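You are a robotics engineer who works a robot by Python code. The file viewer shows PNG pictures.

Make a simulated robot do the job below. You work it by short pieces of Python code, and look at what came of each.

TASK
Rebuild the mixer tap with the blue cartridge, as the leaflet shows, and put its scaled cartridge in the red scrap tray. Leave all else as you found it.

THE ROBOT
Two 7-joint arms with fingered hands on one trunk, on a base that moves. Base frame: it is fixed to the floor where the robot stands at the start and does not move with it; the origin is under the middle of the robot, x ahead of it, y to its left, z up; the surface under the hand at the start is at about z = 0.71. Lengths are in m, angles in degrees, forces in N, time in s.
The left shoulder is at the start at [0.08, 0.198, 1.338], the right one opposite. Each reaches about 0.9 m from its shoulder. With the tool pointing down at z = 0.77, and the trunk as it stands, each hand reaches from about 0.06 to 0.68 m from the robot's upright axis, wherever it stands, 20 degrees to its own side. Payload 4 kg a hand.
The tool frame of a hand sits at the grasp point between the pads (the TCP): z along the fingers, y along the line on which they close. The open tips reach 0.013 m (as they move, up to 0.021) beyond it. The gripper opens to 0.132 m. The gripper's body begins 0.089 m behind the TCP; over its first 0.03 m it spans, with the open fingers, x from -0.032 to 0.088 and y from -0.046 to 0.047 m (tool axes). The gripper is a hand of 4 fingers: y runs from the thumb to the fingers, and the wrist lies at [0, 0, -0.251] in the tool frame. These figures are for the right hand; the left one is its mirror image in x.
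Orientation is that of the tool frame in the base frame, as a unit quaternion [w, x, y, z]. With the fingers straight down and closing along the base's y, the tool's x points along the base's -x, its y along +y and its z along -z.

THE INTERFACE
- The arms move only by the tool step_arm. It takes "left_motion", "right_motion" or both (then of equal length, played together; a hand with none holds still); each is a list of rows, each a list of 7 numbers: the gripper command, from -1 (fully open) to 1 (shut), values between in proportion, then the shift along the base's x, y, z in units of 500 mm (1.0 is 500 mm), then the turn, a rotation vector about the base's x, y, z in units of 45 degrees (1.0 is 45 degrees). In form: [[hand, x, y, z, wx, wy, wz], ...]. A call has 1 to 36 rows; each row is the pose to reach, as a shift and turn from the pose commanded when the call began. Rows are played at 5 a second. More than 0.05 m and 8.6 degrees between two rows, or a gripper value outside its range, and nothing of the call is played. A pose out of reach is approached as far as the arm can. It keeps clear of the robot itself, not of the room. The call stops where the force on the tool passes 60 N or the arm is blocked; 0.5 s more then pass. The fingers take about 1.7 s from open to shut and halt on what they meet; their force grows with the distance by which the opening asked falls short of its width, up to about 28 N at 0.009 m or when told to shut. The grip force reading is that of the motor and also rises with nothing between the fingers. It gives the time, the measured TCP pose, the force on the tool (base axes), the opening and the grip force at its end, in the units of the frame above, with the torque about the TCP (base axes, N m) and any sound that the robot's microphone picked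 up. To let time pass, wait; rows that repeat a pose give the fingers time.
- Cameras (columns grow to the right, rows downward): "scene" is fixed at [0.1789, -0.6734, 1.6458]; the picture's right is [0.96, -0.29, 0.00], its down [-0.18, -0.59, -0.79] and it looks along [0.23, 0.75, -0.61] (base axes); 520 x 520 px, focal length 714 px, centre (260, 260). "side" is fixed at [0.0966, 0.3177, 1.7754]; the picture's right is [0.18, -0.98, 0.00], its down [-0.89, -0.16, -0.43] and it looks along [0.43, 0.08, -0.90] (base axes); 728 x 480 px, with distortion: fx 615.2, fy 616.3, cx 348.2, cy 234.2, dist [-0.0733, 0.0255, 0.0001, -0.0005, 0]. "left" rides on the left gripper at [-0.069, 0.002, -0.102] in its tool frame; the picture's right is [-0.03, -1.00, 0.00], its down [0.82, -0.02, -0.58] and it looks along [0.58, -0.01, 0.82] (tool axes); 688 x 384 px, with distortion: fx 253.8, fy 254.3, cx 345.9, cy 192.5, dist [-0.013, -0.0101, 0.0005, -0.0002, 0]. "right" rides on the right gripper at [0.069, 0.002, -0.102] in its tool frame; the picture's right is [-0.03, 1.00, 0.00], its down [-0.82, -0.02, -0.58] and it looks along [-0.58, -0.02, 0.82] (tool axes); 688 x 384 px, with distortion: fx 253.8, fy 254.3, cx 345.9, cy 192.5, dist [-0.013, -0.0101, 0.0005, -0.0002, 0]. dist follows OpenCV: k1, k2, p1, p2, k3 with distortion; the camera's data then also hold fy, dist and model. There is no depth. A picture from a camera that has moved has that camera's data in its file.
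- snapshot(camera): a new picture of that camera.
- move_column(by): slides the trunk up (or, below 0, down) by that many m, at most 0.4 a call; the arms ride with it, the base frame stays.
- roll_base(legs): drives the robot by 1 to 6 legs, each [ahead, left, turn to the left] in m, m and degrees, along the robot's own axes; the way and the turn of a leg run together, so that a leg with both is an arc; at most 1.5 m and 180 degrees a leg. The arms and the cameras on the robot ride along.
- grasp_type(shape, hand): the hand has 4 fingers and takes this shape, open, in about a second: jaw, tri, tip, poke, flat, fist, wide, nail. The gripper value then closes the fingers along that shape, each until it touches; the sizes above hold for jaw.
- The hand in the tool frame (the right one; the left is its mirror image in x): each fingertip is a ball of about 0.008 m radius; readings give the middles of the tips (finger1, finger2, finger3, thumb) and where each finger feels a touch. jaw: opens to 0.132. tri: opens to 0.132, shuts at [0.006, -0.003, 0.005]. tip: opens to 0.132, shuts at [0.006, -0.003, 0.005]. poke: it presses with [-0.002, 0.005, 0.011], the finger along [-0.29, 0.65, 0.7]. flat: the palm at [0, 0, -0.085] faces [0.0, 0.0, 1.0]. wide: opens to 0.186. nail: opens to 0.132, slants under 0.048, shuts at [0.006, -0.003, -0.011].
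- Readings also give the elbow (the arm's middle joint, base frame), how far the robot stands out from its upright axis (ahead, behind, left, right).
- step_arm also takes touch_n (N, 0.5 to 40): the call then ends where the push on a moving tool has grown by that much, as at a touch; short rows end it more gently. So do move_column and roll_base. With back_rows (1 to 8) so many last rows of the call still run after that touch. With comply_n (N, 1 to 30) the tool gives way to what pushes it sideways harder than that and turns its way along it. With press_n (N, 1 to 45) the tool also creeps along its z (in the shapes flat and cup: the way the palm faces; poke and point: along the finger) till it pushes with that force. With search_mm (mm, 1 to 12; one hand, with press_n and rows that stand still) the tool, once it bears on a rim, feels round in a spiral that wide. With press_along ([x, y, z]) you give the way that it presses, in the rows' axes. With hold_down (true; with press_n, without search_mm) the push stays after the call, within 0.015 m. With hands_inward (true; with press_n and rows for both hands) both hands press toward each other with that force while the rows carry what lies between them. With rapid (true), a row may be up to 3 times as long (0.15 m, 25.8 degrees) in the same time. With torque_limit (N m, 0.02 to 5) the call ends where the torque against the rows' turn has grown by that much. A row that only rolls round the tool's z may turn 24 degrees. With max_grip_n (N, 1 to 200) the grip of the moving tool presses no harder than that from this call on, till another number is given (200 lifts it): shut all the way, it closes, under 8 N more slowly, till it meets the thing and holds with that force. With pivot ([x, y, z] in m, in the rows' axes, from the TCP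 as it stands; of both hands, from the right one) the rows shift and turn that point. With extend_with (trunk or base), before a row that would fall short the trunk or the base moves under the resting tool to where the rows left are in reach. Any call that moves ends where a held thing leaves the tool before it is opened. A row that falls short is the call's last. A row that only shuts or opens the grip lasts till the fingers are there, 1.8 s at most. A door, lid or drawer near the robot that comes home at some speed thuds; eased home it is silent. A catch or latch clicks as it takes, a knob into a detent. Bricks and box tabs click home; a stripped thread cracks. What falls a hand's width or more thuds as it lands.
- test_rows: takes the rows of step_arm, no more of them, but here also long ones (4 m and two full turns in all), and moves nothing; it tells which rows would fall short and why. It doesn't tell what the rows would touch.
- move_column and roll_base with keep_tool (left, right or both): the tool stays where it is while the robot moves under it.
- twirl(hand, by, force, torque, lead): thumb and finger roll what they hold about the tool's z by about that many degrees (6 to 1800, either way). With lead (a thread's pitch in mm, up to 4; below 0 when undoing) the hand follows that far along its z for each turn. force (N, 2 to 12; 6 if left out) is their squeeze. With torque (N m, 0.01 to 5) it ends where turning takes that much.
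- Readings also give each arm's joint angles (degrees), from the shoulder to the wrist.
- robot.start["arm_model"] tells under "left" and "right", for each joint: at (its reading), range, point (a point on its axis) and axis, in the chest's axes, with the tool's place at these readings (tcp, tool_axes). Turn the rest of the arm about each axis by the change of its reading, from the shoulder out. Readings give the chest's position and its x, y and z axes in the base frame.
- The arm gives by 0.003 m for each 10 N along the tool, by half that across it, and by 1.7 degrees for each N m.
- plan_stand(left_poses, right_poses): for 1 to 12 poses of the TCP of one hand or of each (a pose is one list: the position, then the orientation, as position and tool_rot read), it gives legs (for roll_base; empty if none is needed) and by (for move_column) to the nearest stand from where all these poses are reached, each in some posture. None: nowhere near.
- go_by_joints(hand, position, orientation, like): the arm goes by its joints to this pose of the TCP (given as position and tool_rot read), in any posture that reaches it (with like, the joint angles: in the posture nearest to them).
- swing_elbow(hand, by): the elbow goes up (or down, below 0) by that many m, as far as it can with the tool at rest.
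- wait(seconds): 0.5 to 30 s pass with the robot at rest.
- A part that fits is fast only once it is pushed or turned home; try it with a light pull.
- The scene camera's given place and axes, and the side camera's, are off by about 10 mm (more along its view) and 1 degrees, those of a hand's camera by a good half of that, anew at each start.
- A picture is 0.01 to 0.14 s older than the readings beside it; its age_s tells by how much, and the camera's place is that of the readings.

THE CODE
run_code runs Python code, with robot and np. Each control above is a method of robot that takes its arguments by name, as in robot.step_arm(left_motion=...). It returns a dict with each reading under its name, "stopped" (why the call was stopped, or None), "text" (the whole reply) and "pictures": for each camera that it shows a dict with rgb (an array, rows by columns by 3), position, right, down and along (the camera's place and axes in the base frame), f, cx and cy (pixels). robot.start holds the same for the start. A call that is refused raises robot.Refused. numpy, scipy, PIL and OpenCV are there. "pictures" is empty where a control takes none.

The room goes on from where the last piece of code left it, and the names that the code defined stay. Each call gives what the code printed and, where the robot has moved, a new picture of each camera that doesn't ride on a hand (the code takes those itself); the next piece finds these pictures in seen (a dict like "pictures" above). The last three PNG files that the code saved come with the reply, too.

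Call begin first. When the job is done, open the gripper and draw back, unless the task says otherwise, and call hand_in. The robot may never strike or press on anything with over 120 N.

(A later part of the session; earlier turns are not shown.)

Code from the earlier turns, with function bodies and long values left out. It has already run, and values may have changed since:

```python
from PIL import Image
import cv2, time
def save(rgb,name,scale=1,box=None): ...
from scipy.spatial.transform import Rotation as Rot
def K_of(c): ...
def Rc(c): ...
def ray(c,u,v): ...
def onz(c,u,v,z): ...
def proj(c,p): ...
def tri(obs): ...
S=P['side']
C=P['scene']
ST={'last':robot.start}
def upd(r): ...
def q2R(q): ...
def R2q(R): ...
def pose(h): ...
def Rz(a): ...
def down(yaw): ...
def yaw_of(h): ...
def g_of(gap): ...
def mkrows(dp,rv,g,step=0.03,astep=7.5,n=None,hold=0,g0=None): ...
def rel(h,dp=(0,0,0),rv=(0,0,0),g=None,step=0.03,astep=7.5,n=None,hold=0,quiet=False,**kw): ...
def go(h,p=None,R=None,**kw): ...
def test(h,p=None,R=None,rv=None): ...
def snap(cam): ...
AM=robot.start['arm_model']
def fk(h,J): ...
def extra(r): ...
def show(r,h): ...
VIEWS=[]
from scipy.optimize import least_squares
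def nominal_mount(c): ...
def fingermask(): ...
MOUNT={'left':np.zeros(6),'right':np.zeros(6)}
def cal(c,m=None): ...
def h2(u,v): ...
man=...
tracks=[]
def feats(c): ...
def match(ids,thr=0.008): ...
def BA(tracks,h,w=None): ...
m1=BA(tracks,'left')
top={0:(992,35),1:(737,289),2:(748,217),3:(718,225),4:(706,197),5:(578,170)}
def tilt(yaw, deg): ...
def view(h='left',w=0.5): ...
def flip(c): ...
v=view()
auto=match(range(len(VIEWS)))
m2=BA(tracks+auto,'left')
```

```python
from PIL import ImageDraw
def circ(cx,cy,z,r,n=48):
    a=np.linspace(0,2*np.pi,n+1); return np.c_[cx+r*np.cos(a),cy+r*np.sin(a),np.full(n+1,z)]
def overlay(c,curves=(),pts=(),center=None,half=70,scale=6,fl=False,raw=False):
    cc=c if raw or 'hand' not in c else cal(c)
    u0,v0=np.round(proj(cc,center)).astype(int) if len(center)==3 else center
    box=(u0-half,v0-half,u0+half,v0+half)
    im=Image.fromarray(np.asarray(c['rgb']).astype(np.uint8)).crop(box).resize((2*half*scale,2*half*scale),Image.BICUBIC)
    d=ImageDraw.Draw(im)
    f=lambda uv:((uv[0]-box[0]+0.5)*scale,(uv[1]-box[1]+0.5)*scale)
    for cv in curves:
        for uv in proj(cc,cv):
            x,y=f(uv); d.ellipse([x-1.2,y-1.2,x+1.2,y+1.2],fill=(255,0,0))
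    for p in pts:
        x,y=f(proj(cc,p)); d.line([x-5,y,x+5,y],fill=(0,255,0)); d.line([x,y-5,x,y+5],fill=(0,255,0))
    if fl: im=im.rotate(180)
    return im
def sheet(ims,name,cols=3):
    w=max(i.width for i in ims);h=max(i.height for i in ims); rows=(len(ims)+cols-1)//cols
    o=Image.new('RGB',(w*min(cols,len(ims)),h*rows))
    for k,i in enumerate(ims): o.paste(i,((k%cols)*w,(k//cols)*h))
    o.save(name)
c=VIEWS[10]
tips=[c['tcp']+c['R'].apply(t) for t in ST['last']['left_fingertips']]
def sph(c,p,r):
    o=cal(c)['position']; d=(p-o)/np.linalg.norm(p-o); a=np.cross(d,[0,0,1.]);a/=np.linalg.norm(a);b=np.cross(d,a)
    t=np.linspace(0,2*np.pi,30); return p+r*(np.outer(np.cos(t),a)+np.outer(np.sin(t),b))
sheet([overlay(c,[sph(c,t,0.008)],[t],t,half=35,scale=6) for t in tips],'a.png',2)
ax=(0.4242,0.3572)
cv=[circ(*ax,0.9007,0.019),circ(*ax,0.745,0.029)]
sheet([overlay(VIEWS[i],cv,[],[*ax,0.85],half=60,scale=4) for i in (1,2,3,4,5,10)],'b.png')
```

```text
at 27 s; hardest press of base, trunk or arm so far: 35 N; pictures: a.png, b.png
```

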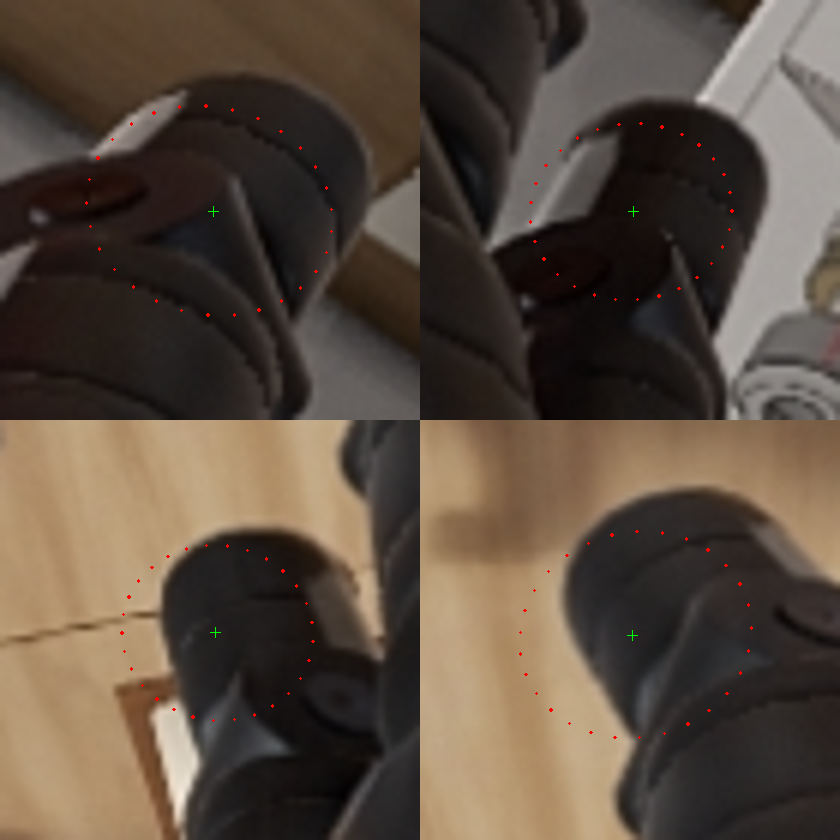

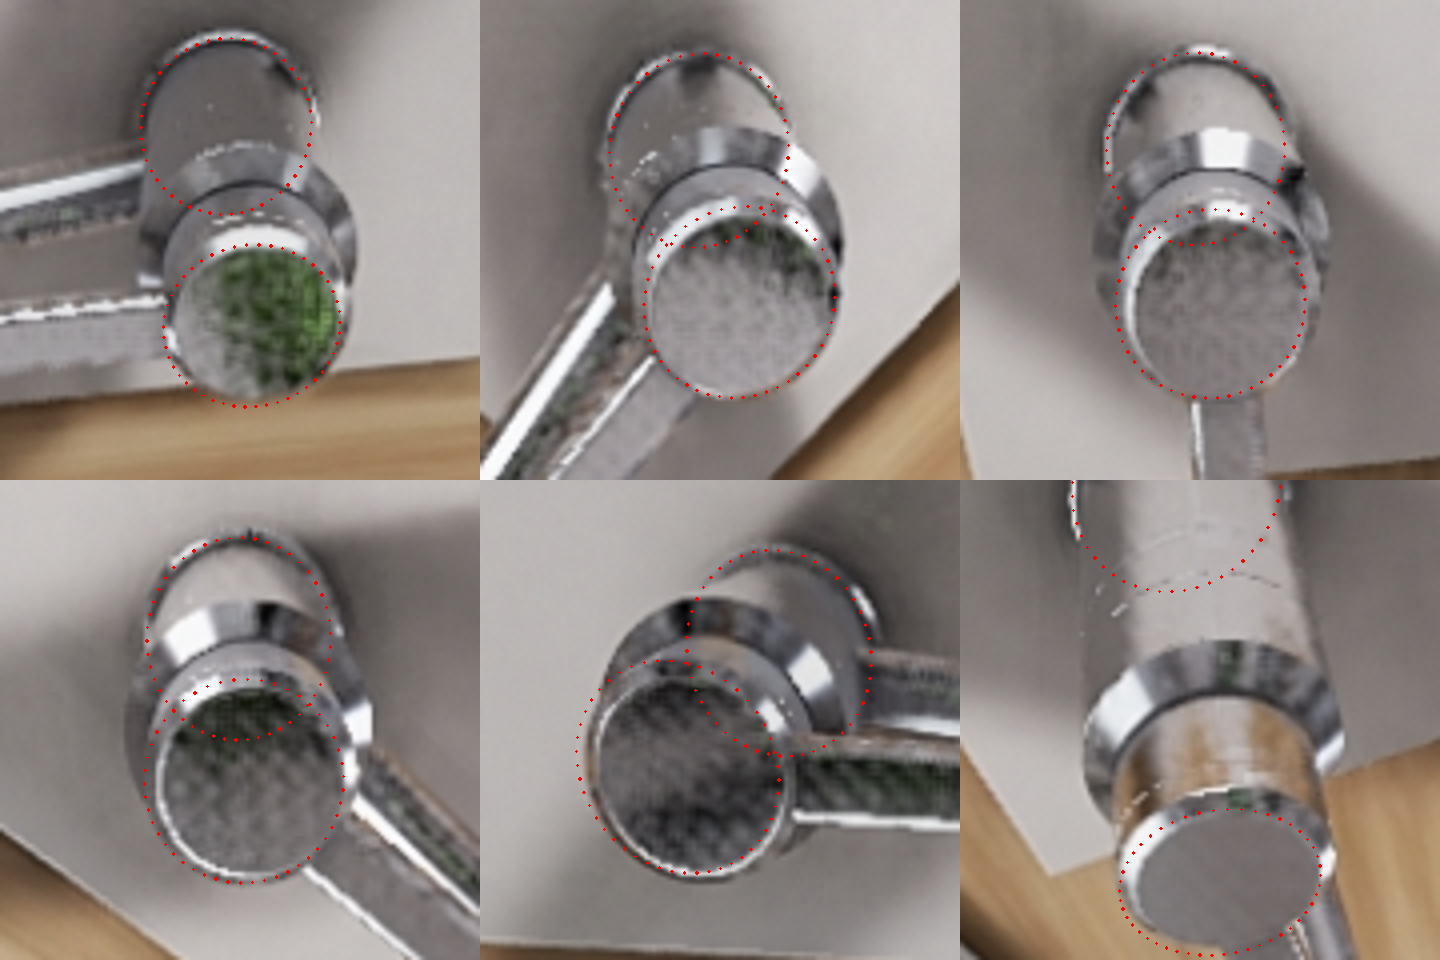

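```python
def undist(c,uv):
    x=cv2.undistortPoints(np.array(uv,float).reshape(-1,1,2),*K_of(c))[:,0,:]; return np.c_[x,np.ones(len(x))]
def BA2(pairs,hands,extra_res=None,noisy=()):
    ids=sorted({t[k][0] for t in pairs for k in (0,1)}); ix={i:k for k,i in enumerate(ids)}
    ia=np.array([ix[t[0][0]] for t in pairs]); ib=np.array([ix[t[1][0]] for t in pairs])
    xa=np.array([undist(VIEWS[t[0][0]],t[0][1:])[0] for t in pairs]); xb=np.array([undist(VIEWS[t[1][0]],t[1][1:])[0] for t in pairs])
    R0=np.array([Rc(VIEWS[i]) for i in ids]); P0=np.array([VIEWS[i]['position'] for i in ids]); hh=[VIEWS[i]['hand'] for i in ids]
    sg=np.array([[0.0012]*3+[0.004]*3 if i in noisy else [0.0004]*3+[0.0015]*3 for i in ids])
    nh=len(hands)
    def res(x):
        M=dict(MOUNT); M.update({h:x[6*k:6*k+6] for k,h in enumerate(hands)})
        e=x[6*nh:].reshape(-1,6); m=np.array([M[h] for h in hh])+e
        Pp=P0+np.einsum('nij,nj->ni',R0,m[:,:3]); Rr=R0@Rot.from_rotvec(m[:,3:]).as_matrix()
        da=np.einsum('nij,nj->ni',Rr[ia],xa); db=np.einsum('nij,nj->ni',Rr[ib],xb); t=Pp[ib]-Pp[ia]
        na=np.cross(t,db); nb=np.cross(da,t)
        ga=np.einsum('nji,nj->ni',Rr[ia],na)[:,:2]; gb=np.einsum('nji,nj->ni',Rr[ib],nb)[:,:2]
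        s=(da*na).sum(1)/np.sqrt((ga**2).sum(1)+(gb**2).sum(1))*254/0.4
        s=np.sign(s)*np.sqrt(np.log1p(s**2))
        out=[s,(e/sg).ravel()]+[M[h]/np.array([0.004]*3+[0.01]*3) for h in hands]
        if extra_res: out.append(extra_res(M))
        return np.concatenate(out)
    x0=np.r_[np.concatenate([MOUNT[h] for h in hands]),np.zeros(6*len(ids))]
    s=least_squares(res,x0,x_scale=0.002)
    print('med',np.median(np.abs(s.fun[:len(pairs)]))*0.4,'m',s.x[:6*nh],'sd',np.sqrt(np.diag(np.linalg.inv(s.jac.T@s.jac)))[:6*nh])
    e=s.x[6*nh:].reshape(-1,6); print('view err rms',e.std(0))
    return {h:s.x[6*k:6*k+6] for k,h in enumerate(hands)},{i:e[ix[i]] for i in ids}
import itertools
manp=[[a,b] for t in tracks for a,b in itertools.combinations(t,2)]
M,E=BA2(auto+manp,['left'],noisy=range(6))
tipobs=np.array([proj(cal(VIEWS[10]),t)[0] for t in tips])+np.array([7,6.5,6.5,7])
def tipres(M): return np.array([(np.mean([proj(cal(VIEWS[10],M['left']),t)[0] for t in tips]-tipobs))/0.7])
print(tipres(M))
M,E=BA2(auto+manp,['left'],tipres,noisy=range(6)); print(tipres(M))
MOUNT.update(M)
def cal(c,m=None):
    if m is None: m=MOUNT[c['hand']]+c.get('e',0)
    R=Rc(c); d=dict(c); d['position']=np.array(c['position'])+R@m[:3]
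    R2=R@Rot.from_rotvec(m[3:]).as_matrix(); d['right'],d['down'],d['along']=R2[:,0],R2[:,1],R2[:,2]; return d
for i,e in E.items(): VIEWS[i]['e']=e
for k,t in zip(man,tracks): print(k,tri([(cal(VIEWS[i]),u,v) for i,u,v in t]))
print('top',tri([(cal(VIEWS[i]),*h2(*uv)) for i,uv in top.items()]))
```

```text
med 0.1507748005456788 m [ 0.0045  0.0007 -0.0015 -0.0097  0.0016 -0.0072] sd [0.0005 0.0013 0.0013 0.0012 0.0017 0.0017]
view err rms [0.0004 0.0005 0.0005 0.0009 0.0013 0.0013]
[-4.3451]
med 0.15187302495279464 m [ 0.0034  0.0002 -0.0008 -0.01    0.0014 -0.0071] sd [0.0004 0.0013 0.0013 0.0012 0.0017 0.0017]
view err rms [0.0005 0.0006 0.0005 0.0009 0.0013 0.0013]
[-1.4216]
A (array([0.5062, 0.4884, 0.7406]), [0.0001, 0.0008, 0.0006, 0.0009, 0.0004])
B (array([0.5407, 0.2547, 0.7408]), [0.0, 0.0])
C (array([0.3465, 0.2257, 0.7414]), [0.0001, 0.0, 0.0001])
D (array([0.3106, 0.4604, 0.7408]), [0.0006, 0.0018, 0.0008, 0.0005, 0.0008])
Lf (array([0.604, 0.402, 0.718]), [0.0, 0.0001, 0.0001])
seam (array([0.1644, 0.7982, 0.7171]), [0.0008, 0.001, 0.0004])
top (array([0.4256, 0.3571, 0.8978]), [0.0008, 0.0005, 0.0012, 0.0005, 0.0004, 0.0007])
at 27 s; hardest press of base, trunk or arm so far: 35 N; pictures: none, as the robot has not moved
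```

```python
AX=np.array([0.4258,0.3572]); YAW=-81.6
go('left',[*AX,0.99],down(YAW)); v=view(); save(flip(v),'a.png',2)
def tiltR(yaw,deg): return down(yaw)*Rot.from_euler('y',-deg,degrees=True)
print(tiltR(90,30).apply([0,0,1]))
test('right',[0.40,0.05,0.97],down(40))
test('right',[0.42,0.12,0.92],tiltR(75,30))
```

```text
t=28.5 stop=None left p=[0.425  0.357  0.9901] yaw=-81.8 zax=[ 0.0047 -0.0067 -1.    ] F=[0.1, 0.1, 0.1] T=[0.0, -0.03, 0.01] gap=0.1318 gf=0.0 J=[25.1, -23.0, 68.8, 64.7, 56.8, -143.1, 39.6]
   >> left joints allow a turn about the tool's z of: [230.0, -140.0]
[ 0.     0.5   -0.866]
every row is in reach
right fingertips at the last pose, as now bent (base frame): [[0.337, 0.094, 0.966], [0.365, 0.118, 0.966], [0.46, 0.004, 0.966], [0.432, -0.019, 0.966]]
right hand would fall short: row 11 (row 11: joint 5 at its end (1 is at the shoulder); short by 0.013 m and 6.0 degrees; another posture of the arm reaches the last pose; with extend_with the robot looks for a place from which the rows are in reach)
right fingertips at the last pose, as now bent (base frame): [[0.344, 0.126, 0.908], [0.352, 0.156, 0.926], [0.495, 0.117, 0.925], [0.487, 0.087, 0.907]]
at 29 s; hardest press of base, trunk or arm so far: 35 N; pictures: scene, side, a.png
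```

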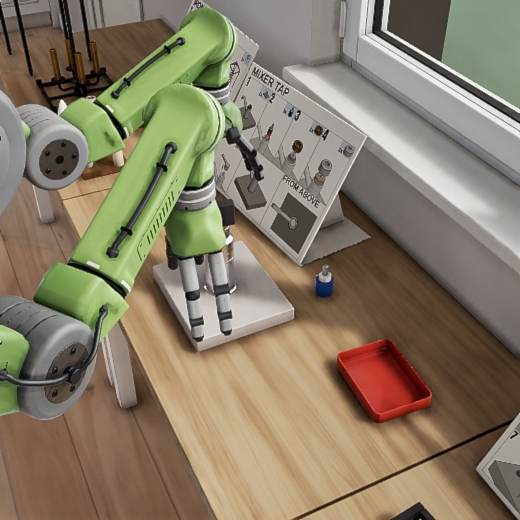

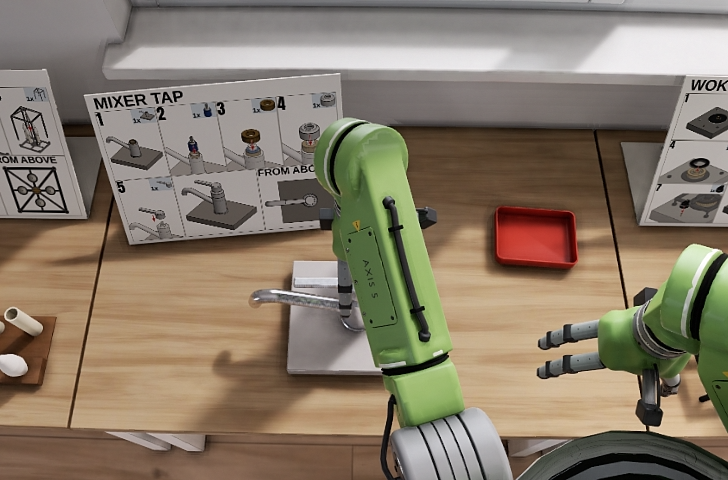

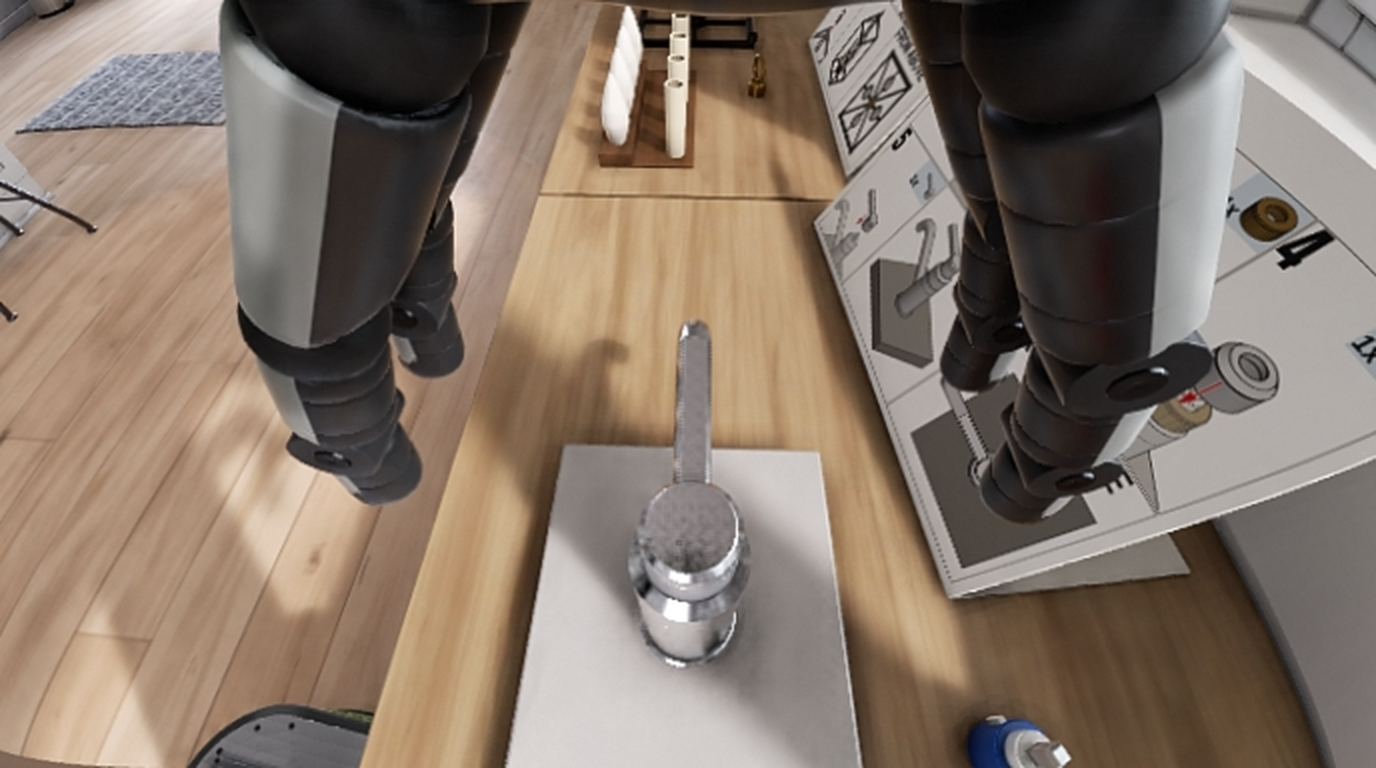

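```python
def ik(h,p,R,J0,chest=None):
    if chest is None: chest=np.array(ST['last']['chest position'])
    lo,hi=np.array(AM[h]['range']).T
    def res(J):
        pts,tcp,T=fk(h,J)
        return np.r_[(tcp+chest-p)*1000,(Rot.from_matrix(T.T)*R.inv()).as_rotvec()*300,(J-J0)*0.005]
    s=least_squares(res,np.clip(J0,lo+.01,hi-.01),bounds=(lo,hi)); return s.x,np.abs(s.fun[:6]).max()
J0=np.array(ST['last']['right_joint angles'])
for hd,dist,z,tl in [(60,0.14,0.88,30),(70,0.14,0.88,30),(80,0.14,0.88,30),(70,0.14,0.87,40)]:
    d=np.array([np.cos(np.radians(hd)),np.sin(np.radians(hd))])
    p=np.r_[AX-dist*d,z]; R=tiltR(hd,tl)
    print(hd,p,ik('right',p,R,J0),'cam',p+R.apply([0.069,0,-0.102]))
go('right',[0.40,0.05,0.97],down(30)); v=view('right'); save(flip(v),'a.png',2)
```

```text
60 [0.3558 0.236  0.88  ] (array([-56.7883,  -9.9198,  37.7638,  64.9266, 161.1364,  74.0927,  65.7027]), np.float64(0.0007370292822052887)) cam [0.3004 0.14   0.9338]
70 [0.3779 0.2256 0.88  ] (array([-51.1511,  15.5746, -12.0909,  95.716 , 164.    ,  84.7252,  46.1831]), np.float64(6.010239938292928)) cam [0.34   0.1216 0.9338]
80 [0.4015 0.2193 0.88  ] (array([-47.5792,  19.7304, -12.1249,  92.7929, 164.    ,  91.9091,  30.7325]), np.float64(23.409293877539255)) cam [0.3823 0.1103 0.9338]
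70 [0.3779 0.2256 0.87  ] (array([-54.6393,  10.0389, -12.1223,  98.808 , 164.    ,  71.068 ,  56.3603]), np.float64(27.243578570102326)) cam [0.3374 0.1144 0.9038]
t=30.9 stop=None right p=[0.3987 0.0479 0.9698] yaw=29.9 zax=[ 0.0053  0.0035 -1.    ] F=[0.4, -0.9, -1.2] T=[0.02, 0.0, 0.02] gap=0.1319 gf=0.0 J=[-37.8, -15.5, 59.7, 64.0, 127.5, 137.9, 45.4]
   >> right joints allow a turn about the tool's z of: [140.0, -230.0]
at 31 s; hardest press of base, trunk or arm so far: 35 N; pictures: scene, side, a.png
```

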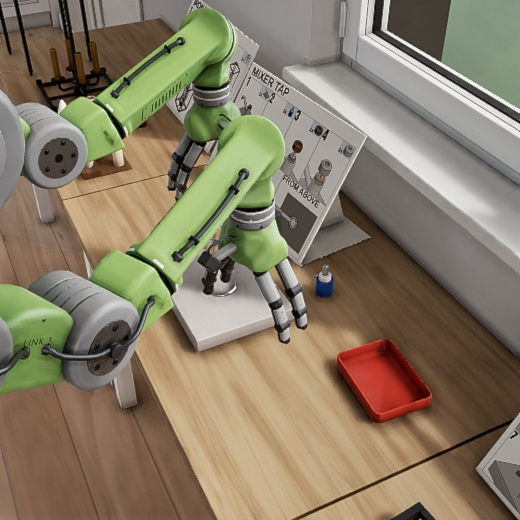

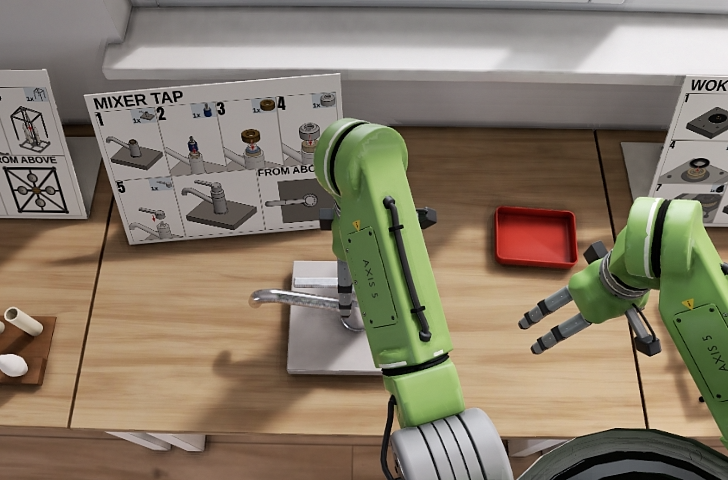

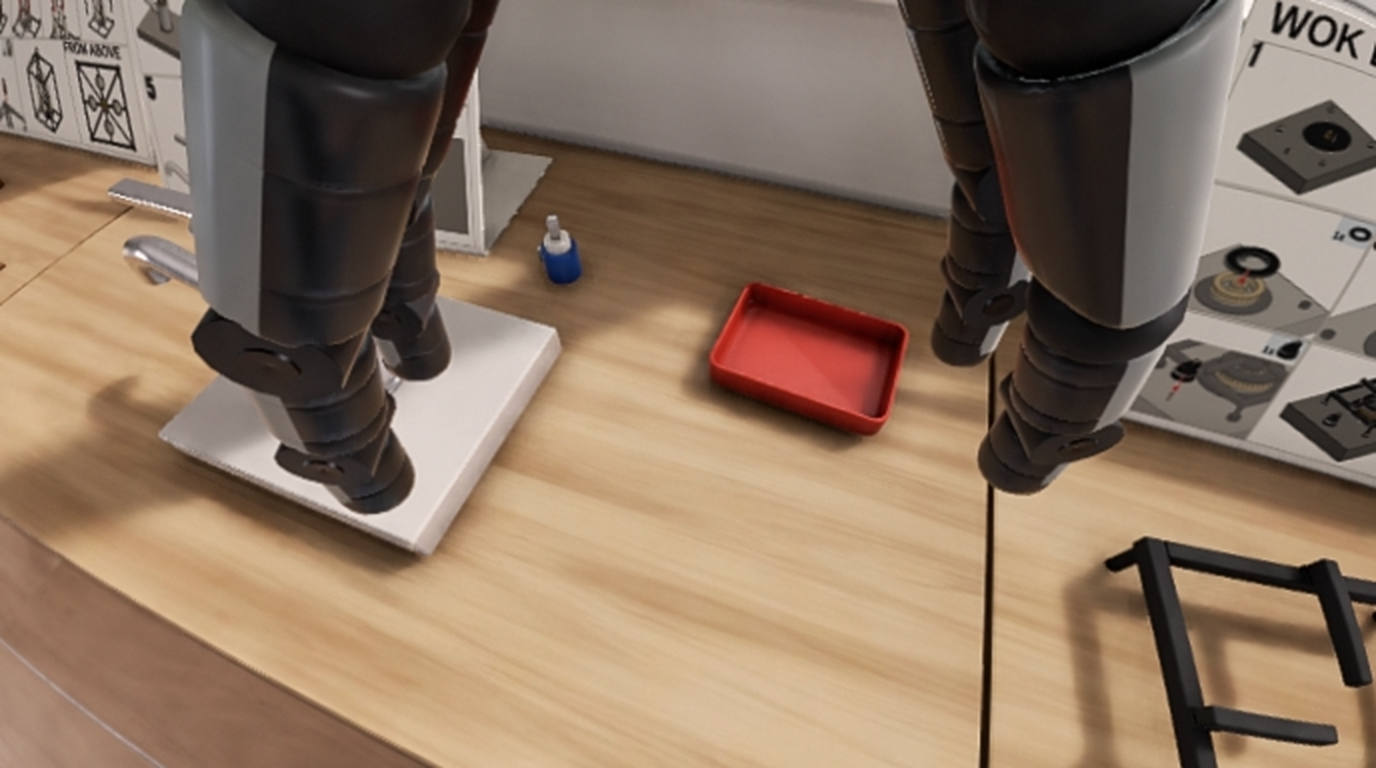

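```python
go('right',[0.44,0.10,0.94],down(75)); v=view('right')
go('right',[0.40,0.14,0.90],tiltR(60,15)); v=view('right'); save(flip(v),'a.png',2)
OBS_P=np.array([0.362,0.232,0.865]); OBS_R=tiltR(61,28)
test('right',OBS_P,OBS_R)
r=ST['last']
for h in ('left','right'): print(h,np.array(fk(h,r[h+'_joint angles'])[0])+r['chest position'])
print(np.array(fk('right',ik('right',OBS_P,OBS_R,np.array(r['right_joint angles']))[0])[0])+r['chest position'])
```

```text
t=33.2 stop=None right p=[0.4407 0.1016 0.9403] yaw=75.0 zax=[-0.0083 -0.0089 -0.9999] F=[0.0, 0.7, 0.6] T=[0.01, -0.01, -0.01] gap=0.1319 gf=0.1 J=[-39.7, 2.1, 50.5, 46.9, 136.3, 124.5, 11.0]
   >> right joints allow a turn about the tool's z of: [170.0, -190.0]
t=34.8 stop=None right p=[0.3992 0.1421 0.8985] yaw=59.7 zax=[ 0.131   0.2259 -0.9653] F=[-0.3, 0.1, 0.3] T=[0.03, -0.01, -0.02] gap=0.1319 gf=0.1 J=[-44.7, -9.3, 41.9, 66.2, 152.4, 101.4, 43.6]
   >> right joints allow a turn about the tool's z of: [130.0, -220.0]
every row is in reach
right fingertips at the last pose, as now bent (base frame): [[0.291, 0.256, 0.853], [0.306, 0.284, 0.87], [0.436, 0.212, 0.87], [0.42, 0.184, 0.853]]
left [[0.0803 0.1975 1.5191]
 [0.0804 0.1976 1.4191]
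 [0.022  0.1705 1.264 ]
 [0.1529 0.2315 1.1711]
 [0.2473 0.2755 1.1711]
 [0.4237 0.3578 1.243 ]
 [0.4242 0.3575 1.173 ]]
right [[ 0.0803 -0.1975  1.5188]
 [ 0.0804 -0.1974  1.4187]
 [ 0.0608 -0.2168  1.2531]
 [ 0.1466 -0.1321  1.1308]
 [ 0.2193 -0.0605  1.1102]
 [ 0.3653  0.0834  1.1423]
 [ 0.3746  0.0994  1.0748]]
[[ 0.0803 -0.1975  1.5188]
 [ 0.0804 -0.1974  1.4187]
 [ 0.071  -0.2112  1.2516]
 [ 0.1315 -0.1232  1.1172]
 [ 0.1872 -0.0423  1.083 ]
 [ 0.3048  0.1287  1.0869]
 [ 0.3207  0.1575  1.0252]]
at 35 s; hardest press of base, trunk or arm so far: 35 N; pictures: scene, side, a.png
```

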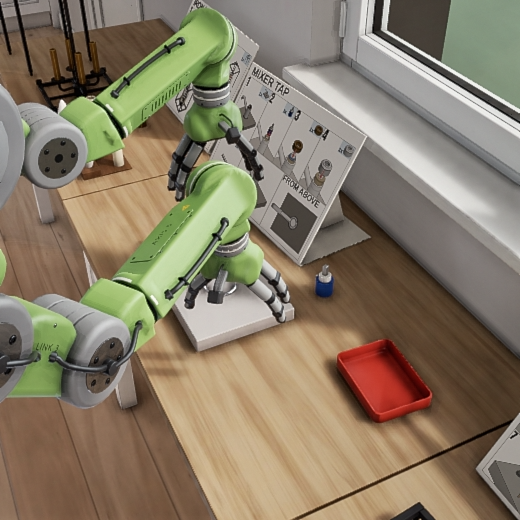

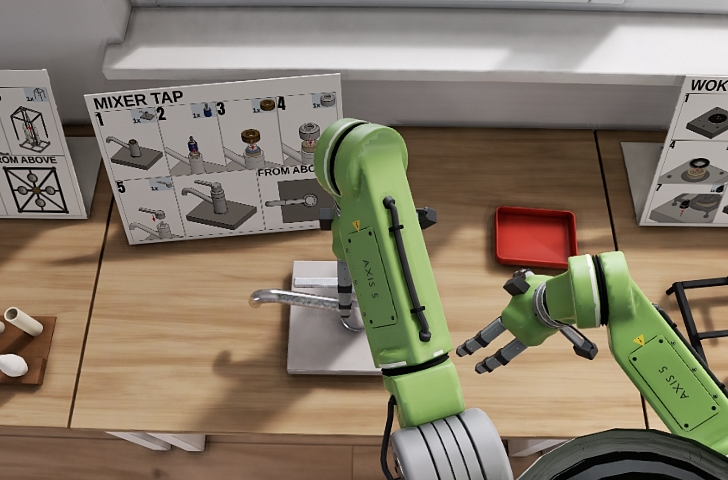

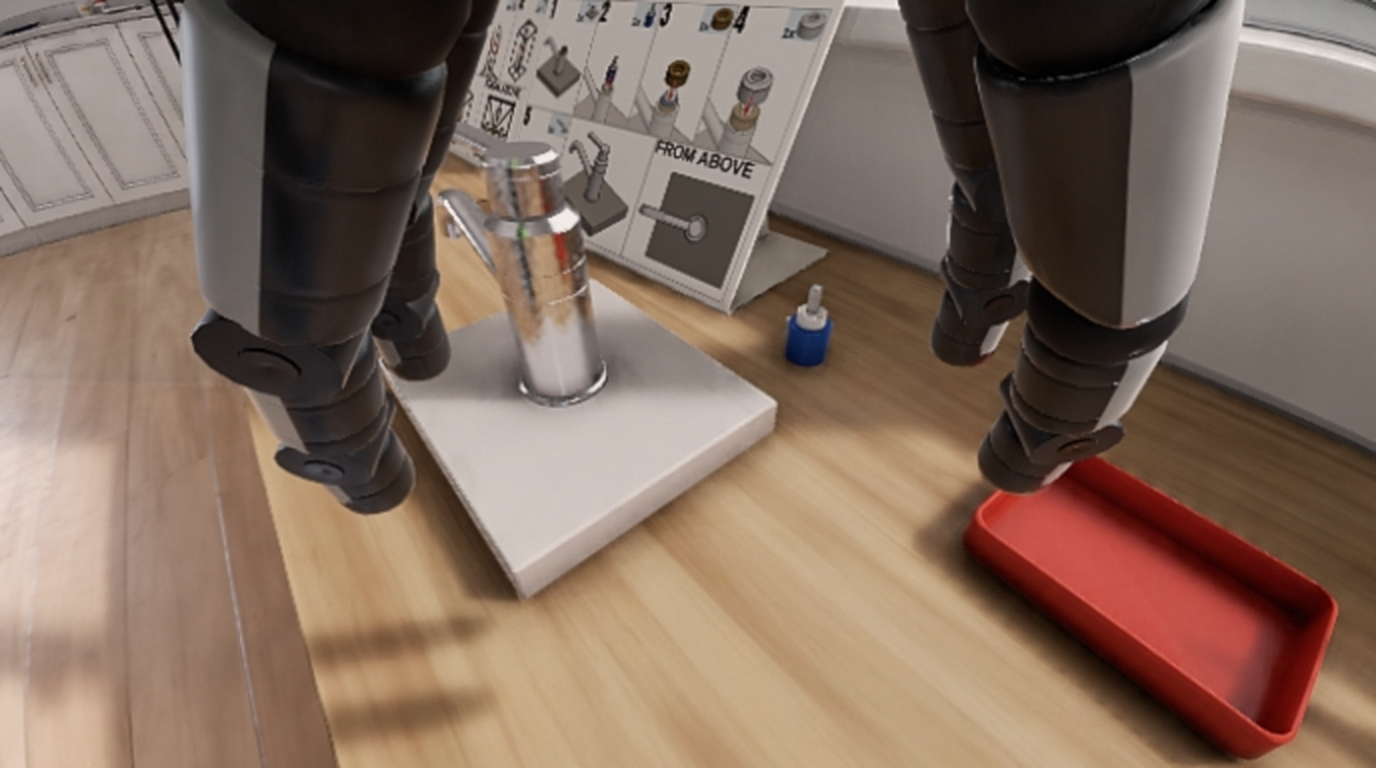

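```python
OBS_P=np.array([0.385,0.245,0.865]); OBS_R=tiltR(62,26)
go('right',OBS_P,OBS_R); v=view('right'); save(flip(v),'a.png',2)
print(len(VIEWS))
rid=[c['id'] for c in VIEWS if c['hand']=='right']; print(rid)
def match2(A,B,thr=0.008):
    out=[]
    for a in A:
        for b in B:
            if b==a or (b in A and a in B and b<a): continue
            ka,da=feats(VIEWS[a]);kb,db=feats(VIEWS[b]); n=0
            for m1,m2 in cv2.BFMatcher().knnMatch(da,db,k=2):
                if m1.distance<0.72*m2.distance:
                    t=[(a,*ka[m1.queryIdx]),(b,*kb[m1.trainIdx])]
                    try: p,e=tri([(cal(VIEWS[i]),u,v) for i,u,v in t])
                    except Exception: continue
                    if max(e)<thr and -0.1<p[2]<1.0 and np.hypot(p[0]-0.44,p[1]-0.4)>0.1 and min(np.linalg.norm(p-VIEWS[i]['position']) for i in (a,b))>0.16: out.append(t); n+=1
    return out
auto2=match2(rid,range(len(VIEWS))); print(len(auto2))
def hf(u,v): 
    a,b=h2(u,v); return 687-a,383-b
```

```text
t=36.5 stop=None right p=[0.3855 0.2448 0.8665] yaw=62.1 zax=[ 0.2065  0.3795 -0.9019] F=[0.3, 0.3, 0.4] T=[0.01, -0.04, -0.01] gap=0.1319 gf=0.0 J=[-54.0, 1.3, 29.6, 59.9, 161.7, 77.0, 59.5]
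   >> right joints allow a turn about the tool's z of: [110.0, -230.0]
16
[12, 13, 14, 15]
1044
at 37 s; hardest press of base, trunk or arm so far: 35 N; pictures: scene, side, a.png
```

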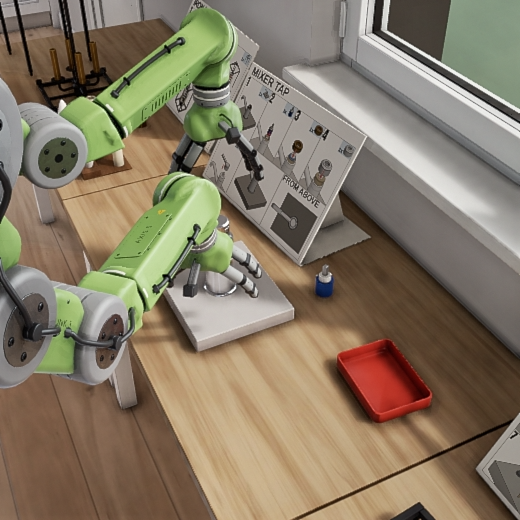

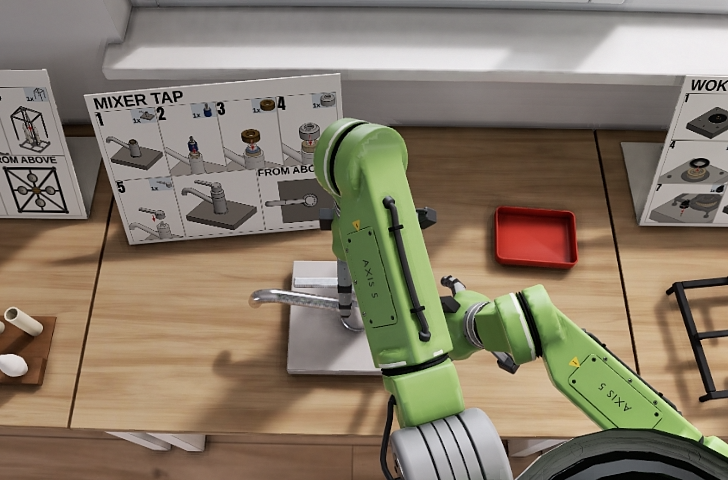

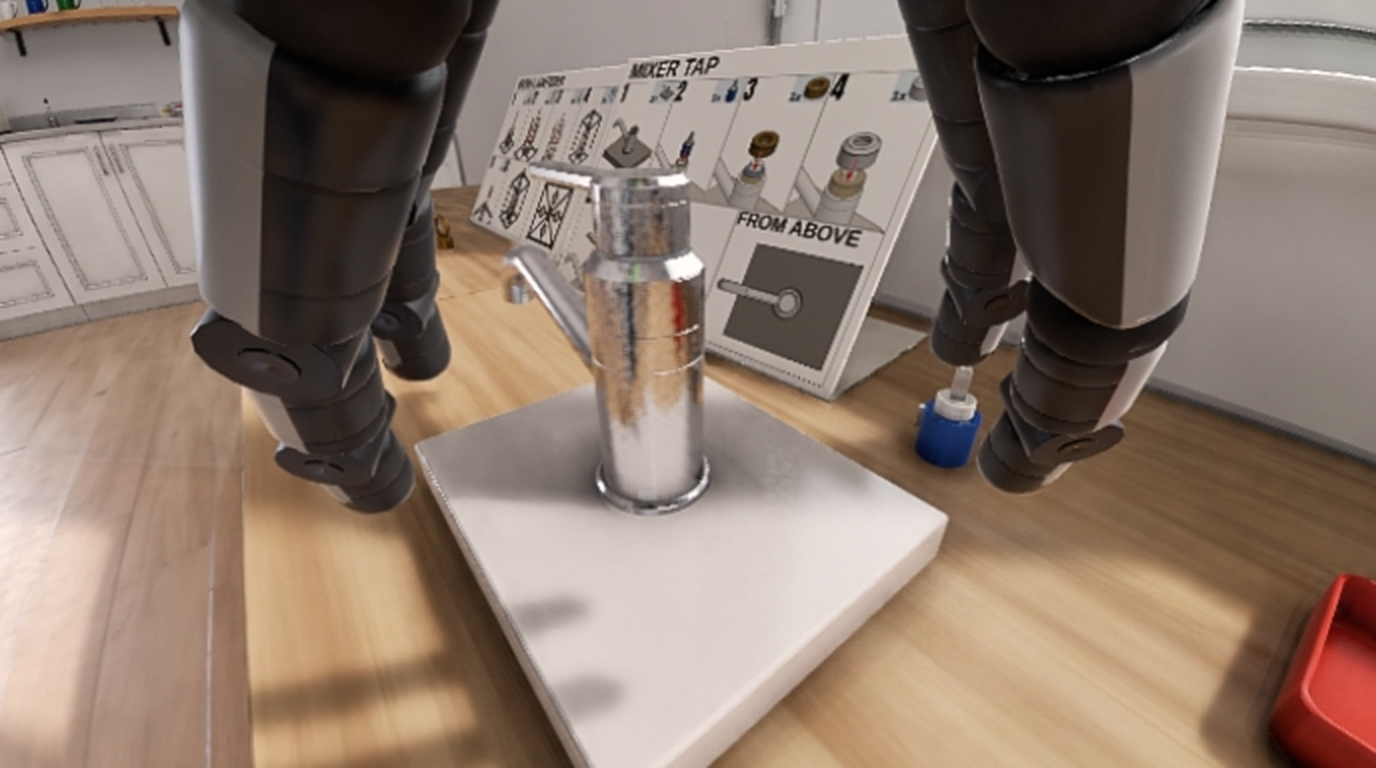

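```python
manR={'B':{12:hf(556,329),14:hf(776,403),15:hf(948,517)},'C':{12:hf(416,551),14:hf(515,575)},'D':{12:hf(159,435),15:hf(414,444)},'Lf':{12:hf(484,255),14:hf(728,314),15:hf(828,401)}}
mp=[]
for k,o in manR.items():
    t=[(i,)+h2(*uv) for i,uv in man[k].items()]+[(i,)+uv for i,uv in o.items()]
    mp+=[[a,b] for a,b in itertools.combinations(t,2) if b[0]>=12]
for c in VIEWS: c.pop('e',None)
_t=tipobs.copy()
M,E=BA2(auto+manp+auto2+mp*2,['left','right'],tipres,noisy=range(6)); MOUNT.update(M)
for i,e in E.items(): VIEWS[i]['e']=e
for k,t in zip(man,tracks): print(k,tri([(cal(VIEWS[i]),u,v) for i,u,v in t]+[(cal(VIEWS[i]),*uv) for i,uv in manR.get(k,{}).items()]))
print('top',tri([(cal(VIEWS[i]),*h2(*uv)) for i,uv in top.items()]))
def sideview(c,ax,z0,z1,hw=0.04,res=0.0002,marks=True,curves=()):
    # resample picture onto the vertical plane through ax facing the camera
    cc=cal(c); d=np.r_[ax[:2]-cc['position'][:2],0]; d/=np.linalg.norm(d); s=np.array([d[1],-d[0],0])
    xs=np.arange(-hw,hw,res); zs=np.arange(z1,z0,-res); X,Z=np.meshgrid(xs,zs)
    pts=np.r_[ax[:2],0]+X[...,None]*s+Z[...,None]*np.array([0,0,1.])
    uv=proj(cc,pts.reshape(-1,3)).reshape(*X.shape,2).astype(np.float32)
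    im=Image.fromarray(cv2.remap(np.asarray(c['rgb']).astype(np.uint8),uv[...,0],uv[...,1],cv2.INTER_CUBIC)); dr=ImageDraw.Draw(im)
    if marks:
        for z in np.arange(np.ceil(z0*100)/100,z1,0.01):
            y=(z1-z)/res; dr.line([0,y,14,y],fill=(255,0,0)); dr.text((16,y-5),f'{z:.2f}',fill=(255,0,0)); dr.line([im.width-14,y,im.width,y],fill=(255,0,0))
        for x in np.arange(-np.floor(hw*100)/100,hw,0.01):
            u=(x+hw)/res; L=22 if abs(x)<1e-6 else 10; dr.line([u,0,u,L],fill=(255,0,0)); dr.line([u,im.height-L,u,im.height],fill=(255,0,0))
    for cv in curves:
        for p in cv:
            o=cc['position']; q=o+(p-o)*((np.r_[ax[:2],0]-o)@d)/((p-o)@d); u=((q-np.r_[ax[:2],0])@s+hw)/res; y=(z1-q[2])/res
            dr.ellipse([u-1,y-1,u+1,y+1],fill=(0,255,0))
    return im
def near_z(c,ax,zplane,r):
    # true height of a point on the near side (radius r) that shows at zplane in sideview
    o=cal(c)['position']; D=np.linalg.norm(ax[:2]-o[:2]); return o[2]+(zplane-o[2])*(D-r)/D
print(cal(VIEWS[15])['position'])
sheet([sideview(VIEWS[i],AX,0.72,0.92) for i in (15,14,10)],'a.png')
REF0=VIEWS[15]
```

```text
med 0.1666368077861715 m [ 0.0031  0.0015 -0.0025 -0.0097  0.0032 -0.008   0.0024  0.      0.0003 -0.0002  0.0002  0.0022] sd [0.0003 0.0008 0.0009 0.001  0.0013 0.0013 0.0006 0.001  0.0009 0.0013 0.0014 0.0015]
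view err rms [0.0006 0.0005 0.0005 0.0009 0.0011 0.0012]
A (array([0.5059, 0.4886, 0.7416]), [0.0, 0.0008, 0.0007, 0.001, 0.0005])
B (array([0.5415, 0.2538, 0.7406]), [0.0002, 0.0002, 0.0006, 0.0004, 0.0004])
C (array([0.3443, 0.223 , 0.7376]), [0.0005, 0.0001, 0.0004, 0.0024, 0.0021])
D (array([0.3093, 0.4607, 0.7405]), [0.0006, 0.0017, 0.001, 0.0005, 0.0008, 0.0009, 0.0004])
Lf (array([0.6074, 0.4033, 0.7124]), [0.0009, 0.0004, 0.0013, 0.0003, 0.0011, 0.0011])
seam (array([0.1631, 0.7975, 0.719 ]), [0.0009, 0.0011, 0.0005])
top (array([0.4252, 0.3569, 0.8988]), [0.0003, 0.0003, 0.0013, 0.0004, 0.0005, 0.0004])
[0.3305 0.1523 0.9271]
at 37 s; hardest press of base, trunk or arm so far: 35 N; pictures: a.png
```

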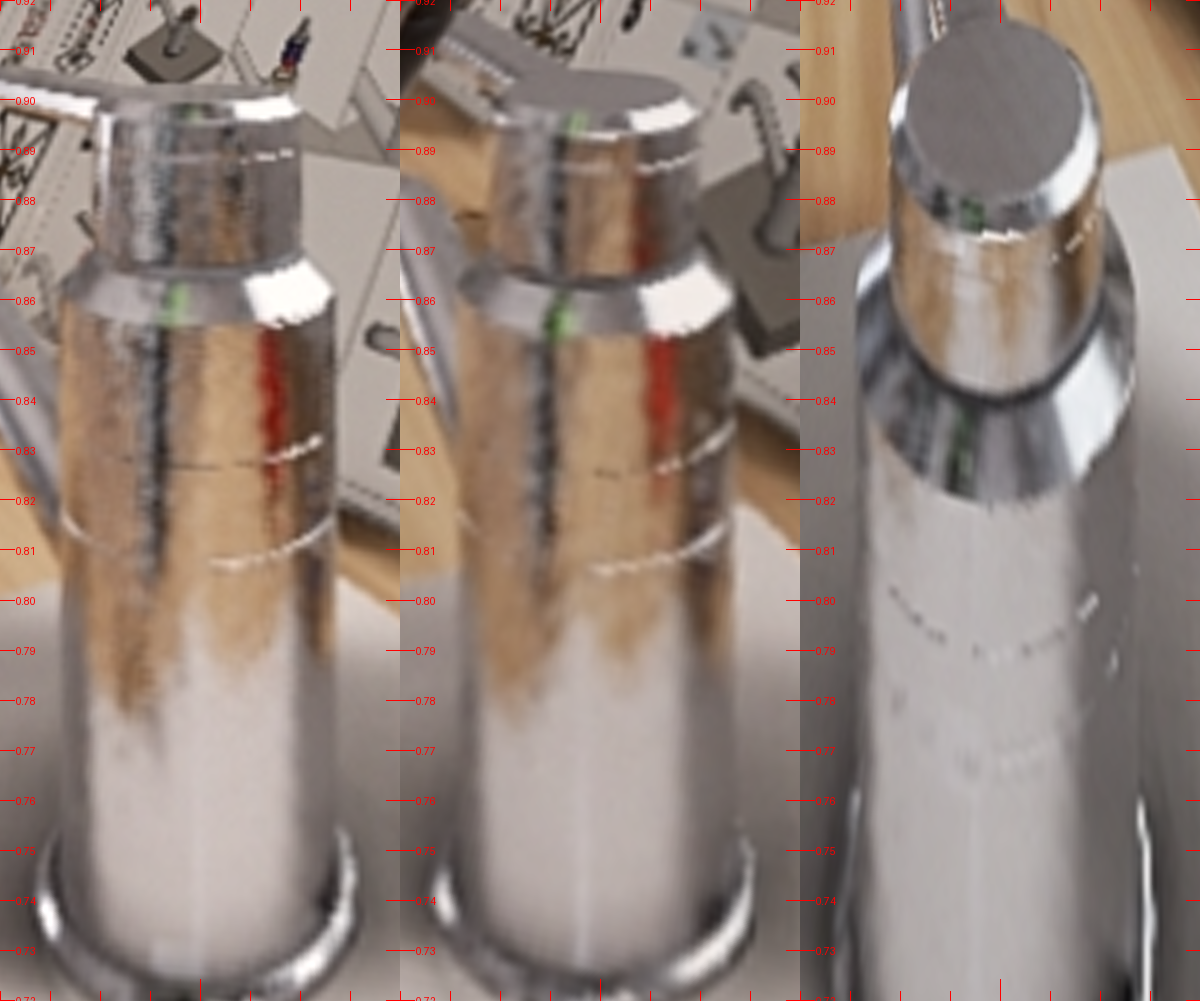

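```python
AX=np.array([0.4253,0.3572])
def settle(s=0.5): return upd(robot.wait(seconds=s))
def fine(h,p,R,tol=0.0003,atol=0.2,it=3,**kw):
    for k in range(it+1):
        r=settle(); p0,R0=pose(h)
        e=np.linalg.norm(np.array(p)-p0); a=np.degrees((R*R0.inv()).magnitude())
        if (e<tol and a<atol) or k==it: break
        r=go(h,p,R,quiet=True,**kw)
        if r['stopped']: break
    show(r,h); return r
def both(name='a.png',z0=0.80,z1=0.96,ax=None,hw=0.06,lc=None):
    ax=AX if ax is None else ax
    vr=view('right'); vl=view('left',0)
    a=sideview(vr,ax,z0,z1,hw=hw)
    if lc is None: lc=pose('left')[0]
    b=overlay(vl,center=lc,half=100,scale=4,fl=True)
    sheet([a,b],name); return vr,vl
go('left',[*AX,0.93],down(YAW),g=g_of(0.07),step=0.015)
r=go('left',[*AX,0.889],down(YAW),step=0.008,touch_n=5)
fine('left',[*AX,0.889],down(YAW))
vr,vl=both()
print(ST['last']['left_fingertips'])
```

```text
t=38.2 stop=None left p=[0.4258 0.3591 0.9294] yaw=-81.4 zax=[-0.0015  0.0013 -1.    ] F=[0.1, -0.7, -0.3] T=[-0.03, 0.01, -0.04] gap=0.0811 gf=6.0 J=[24.9, -19.5, 56.5, 66.2, 46.8, -129.7, 30.5]
   >> left joints allow a turn about the tool's z of: [210.0, -150.0]
t=40.2 stop=None left p=[0.4246 0.3568 0.891 ] yaw=-81.3 zax=[-0.0028 -0.0002 -1.    ] F=[1.2, 0.0, -0.1] T=[0.01, -0.04, 0.0] gap=0.0699 gf=0.1 J=[24.8, -17.5, 50.2, 65.2, 41.5, -121.1, 25.4]
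   >> left joints allow a turn about the tool's z of: [200.0, -150.0]
t=43.8 stop=None left p=[0.4252 0.3577 0.8896] yaw=-81.7 zax=[-0.0015  0.0013 -1.    ] F=[0.1, 0.5, -0.5] T=[-0.02, 0.0, 0.02] gap=0.0699 gf=0.1 J=[24.8, -17.4, 49.9, 65.3, 41.2, -120.7, 24.8]
[[-0.0181, 0.0432, 0.0054], [0.0186, 0.0425, 0.0052], [0.0188, -0.0427, 0.0057], [-0.0182, -0.0428, 0.0051]]
at 44 s; hardest press of base, trunk or arm so far: 35 N; pictures: scene, side, a.png
```

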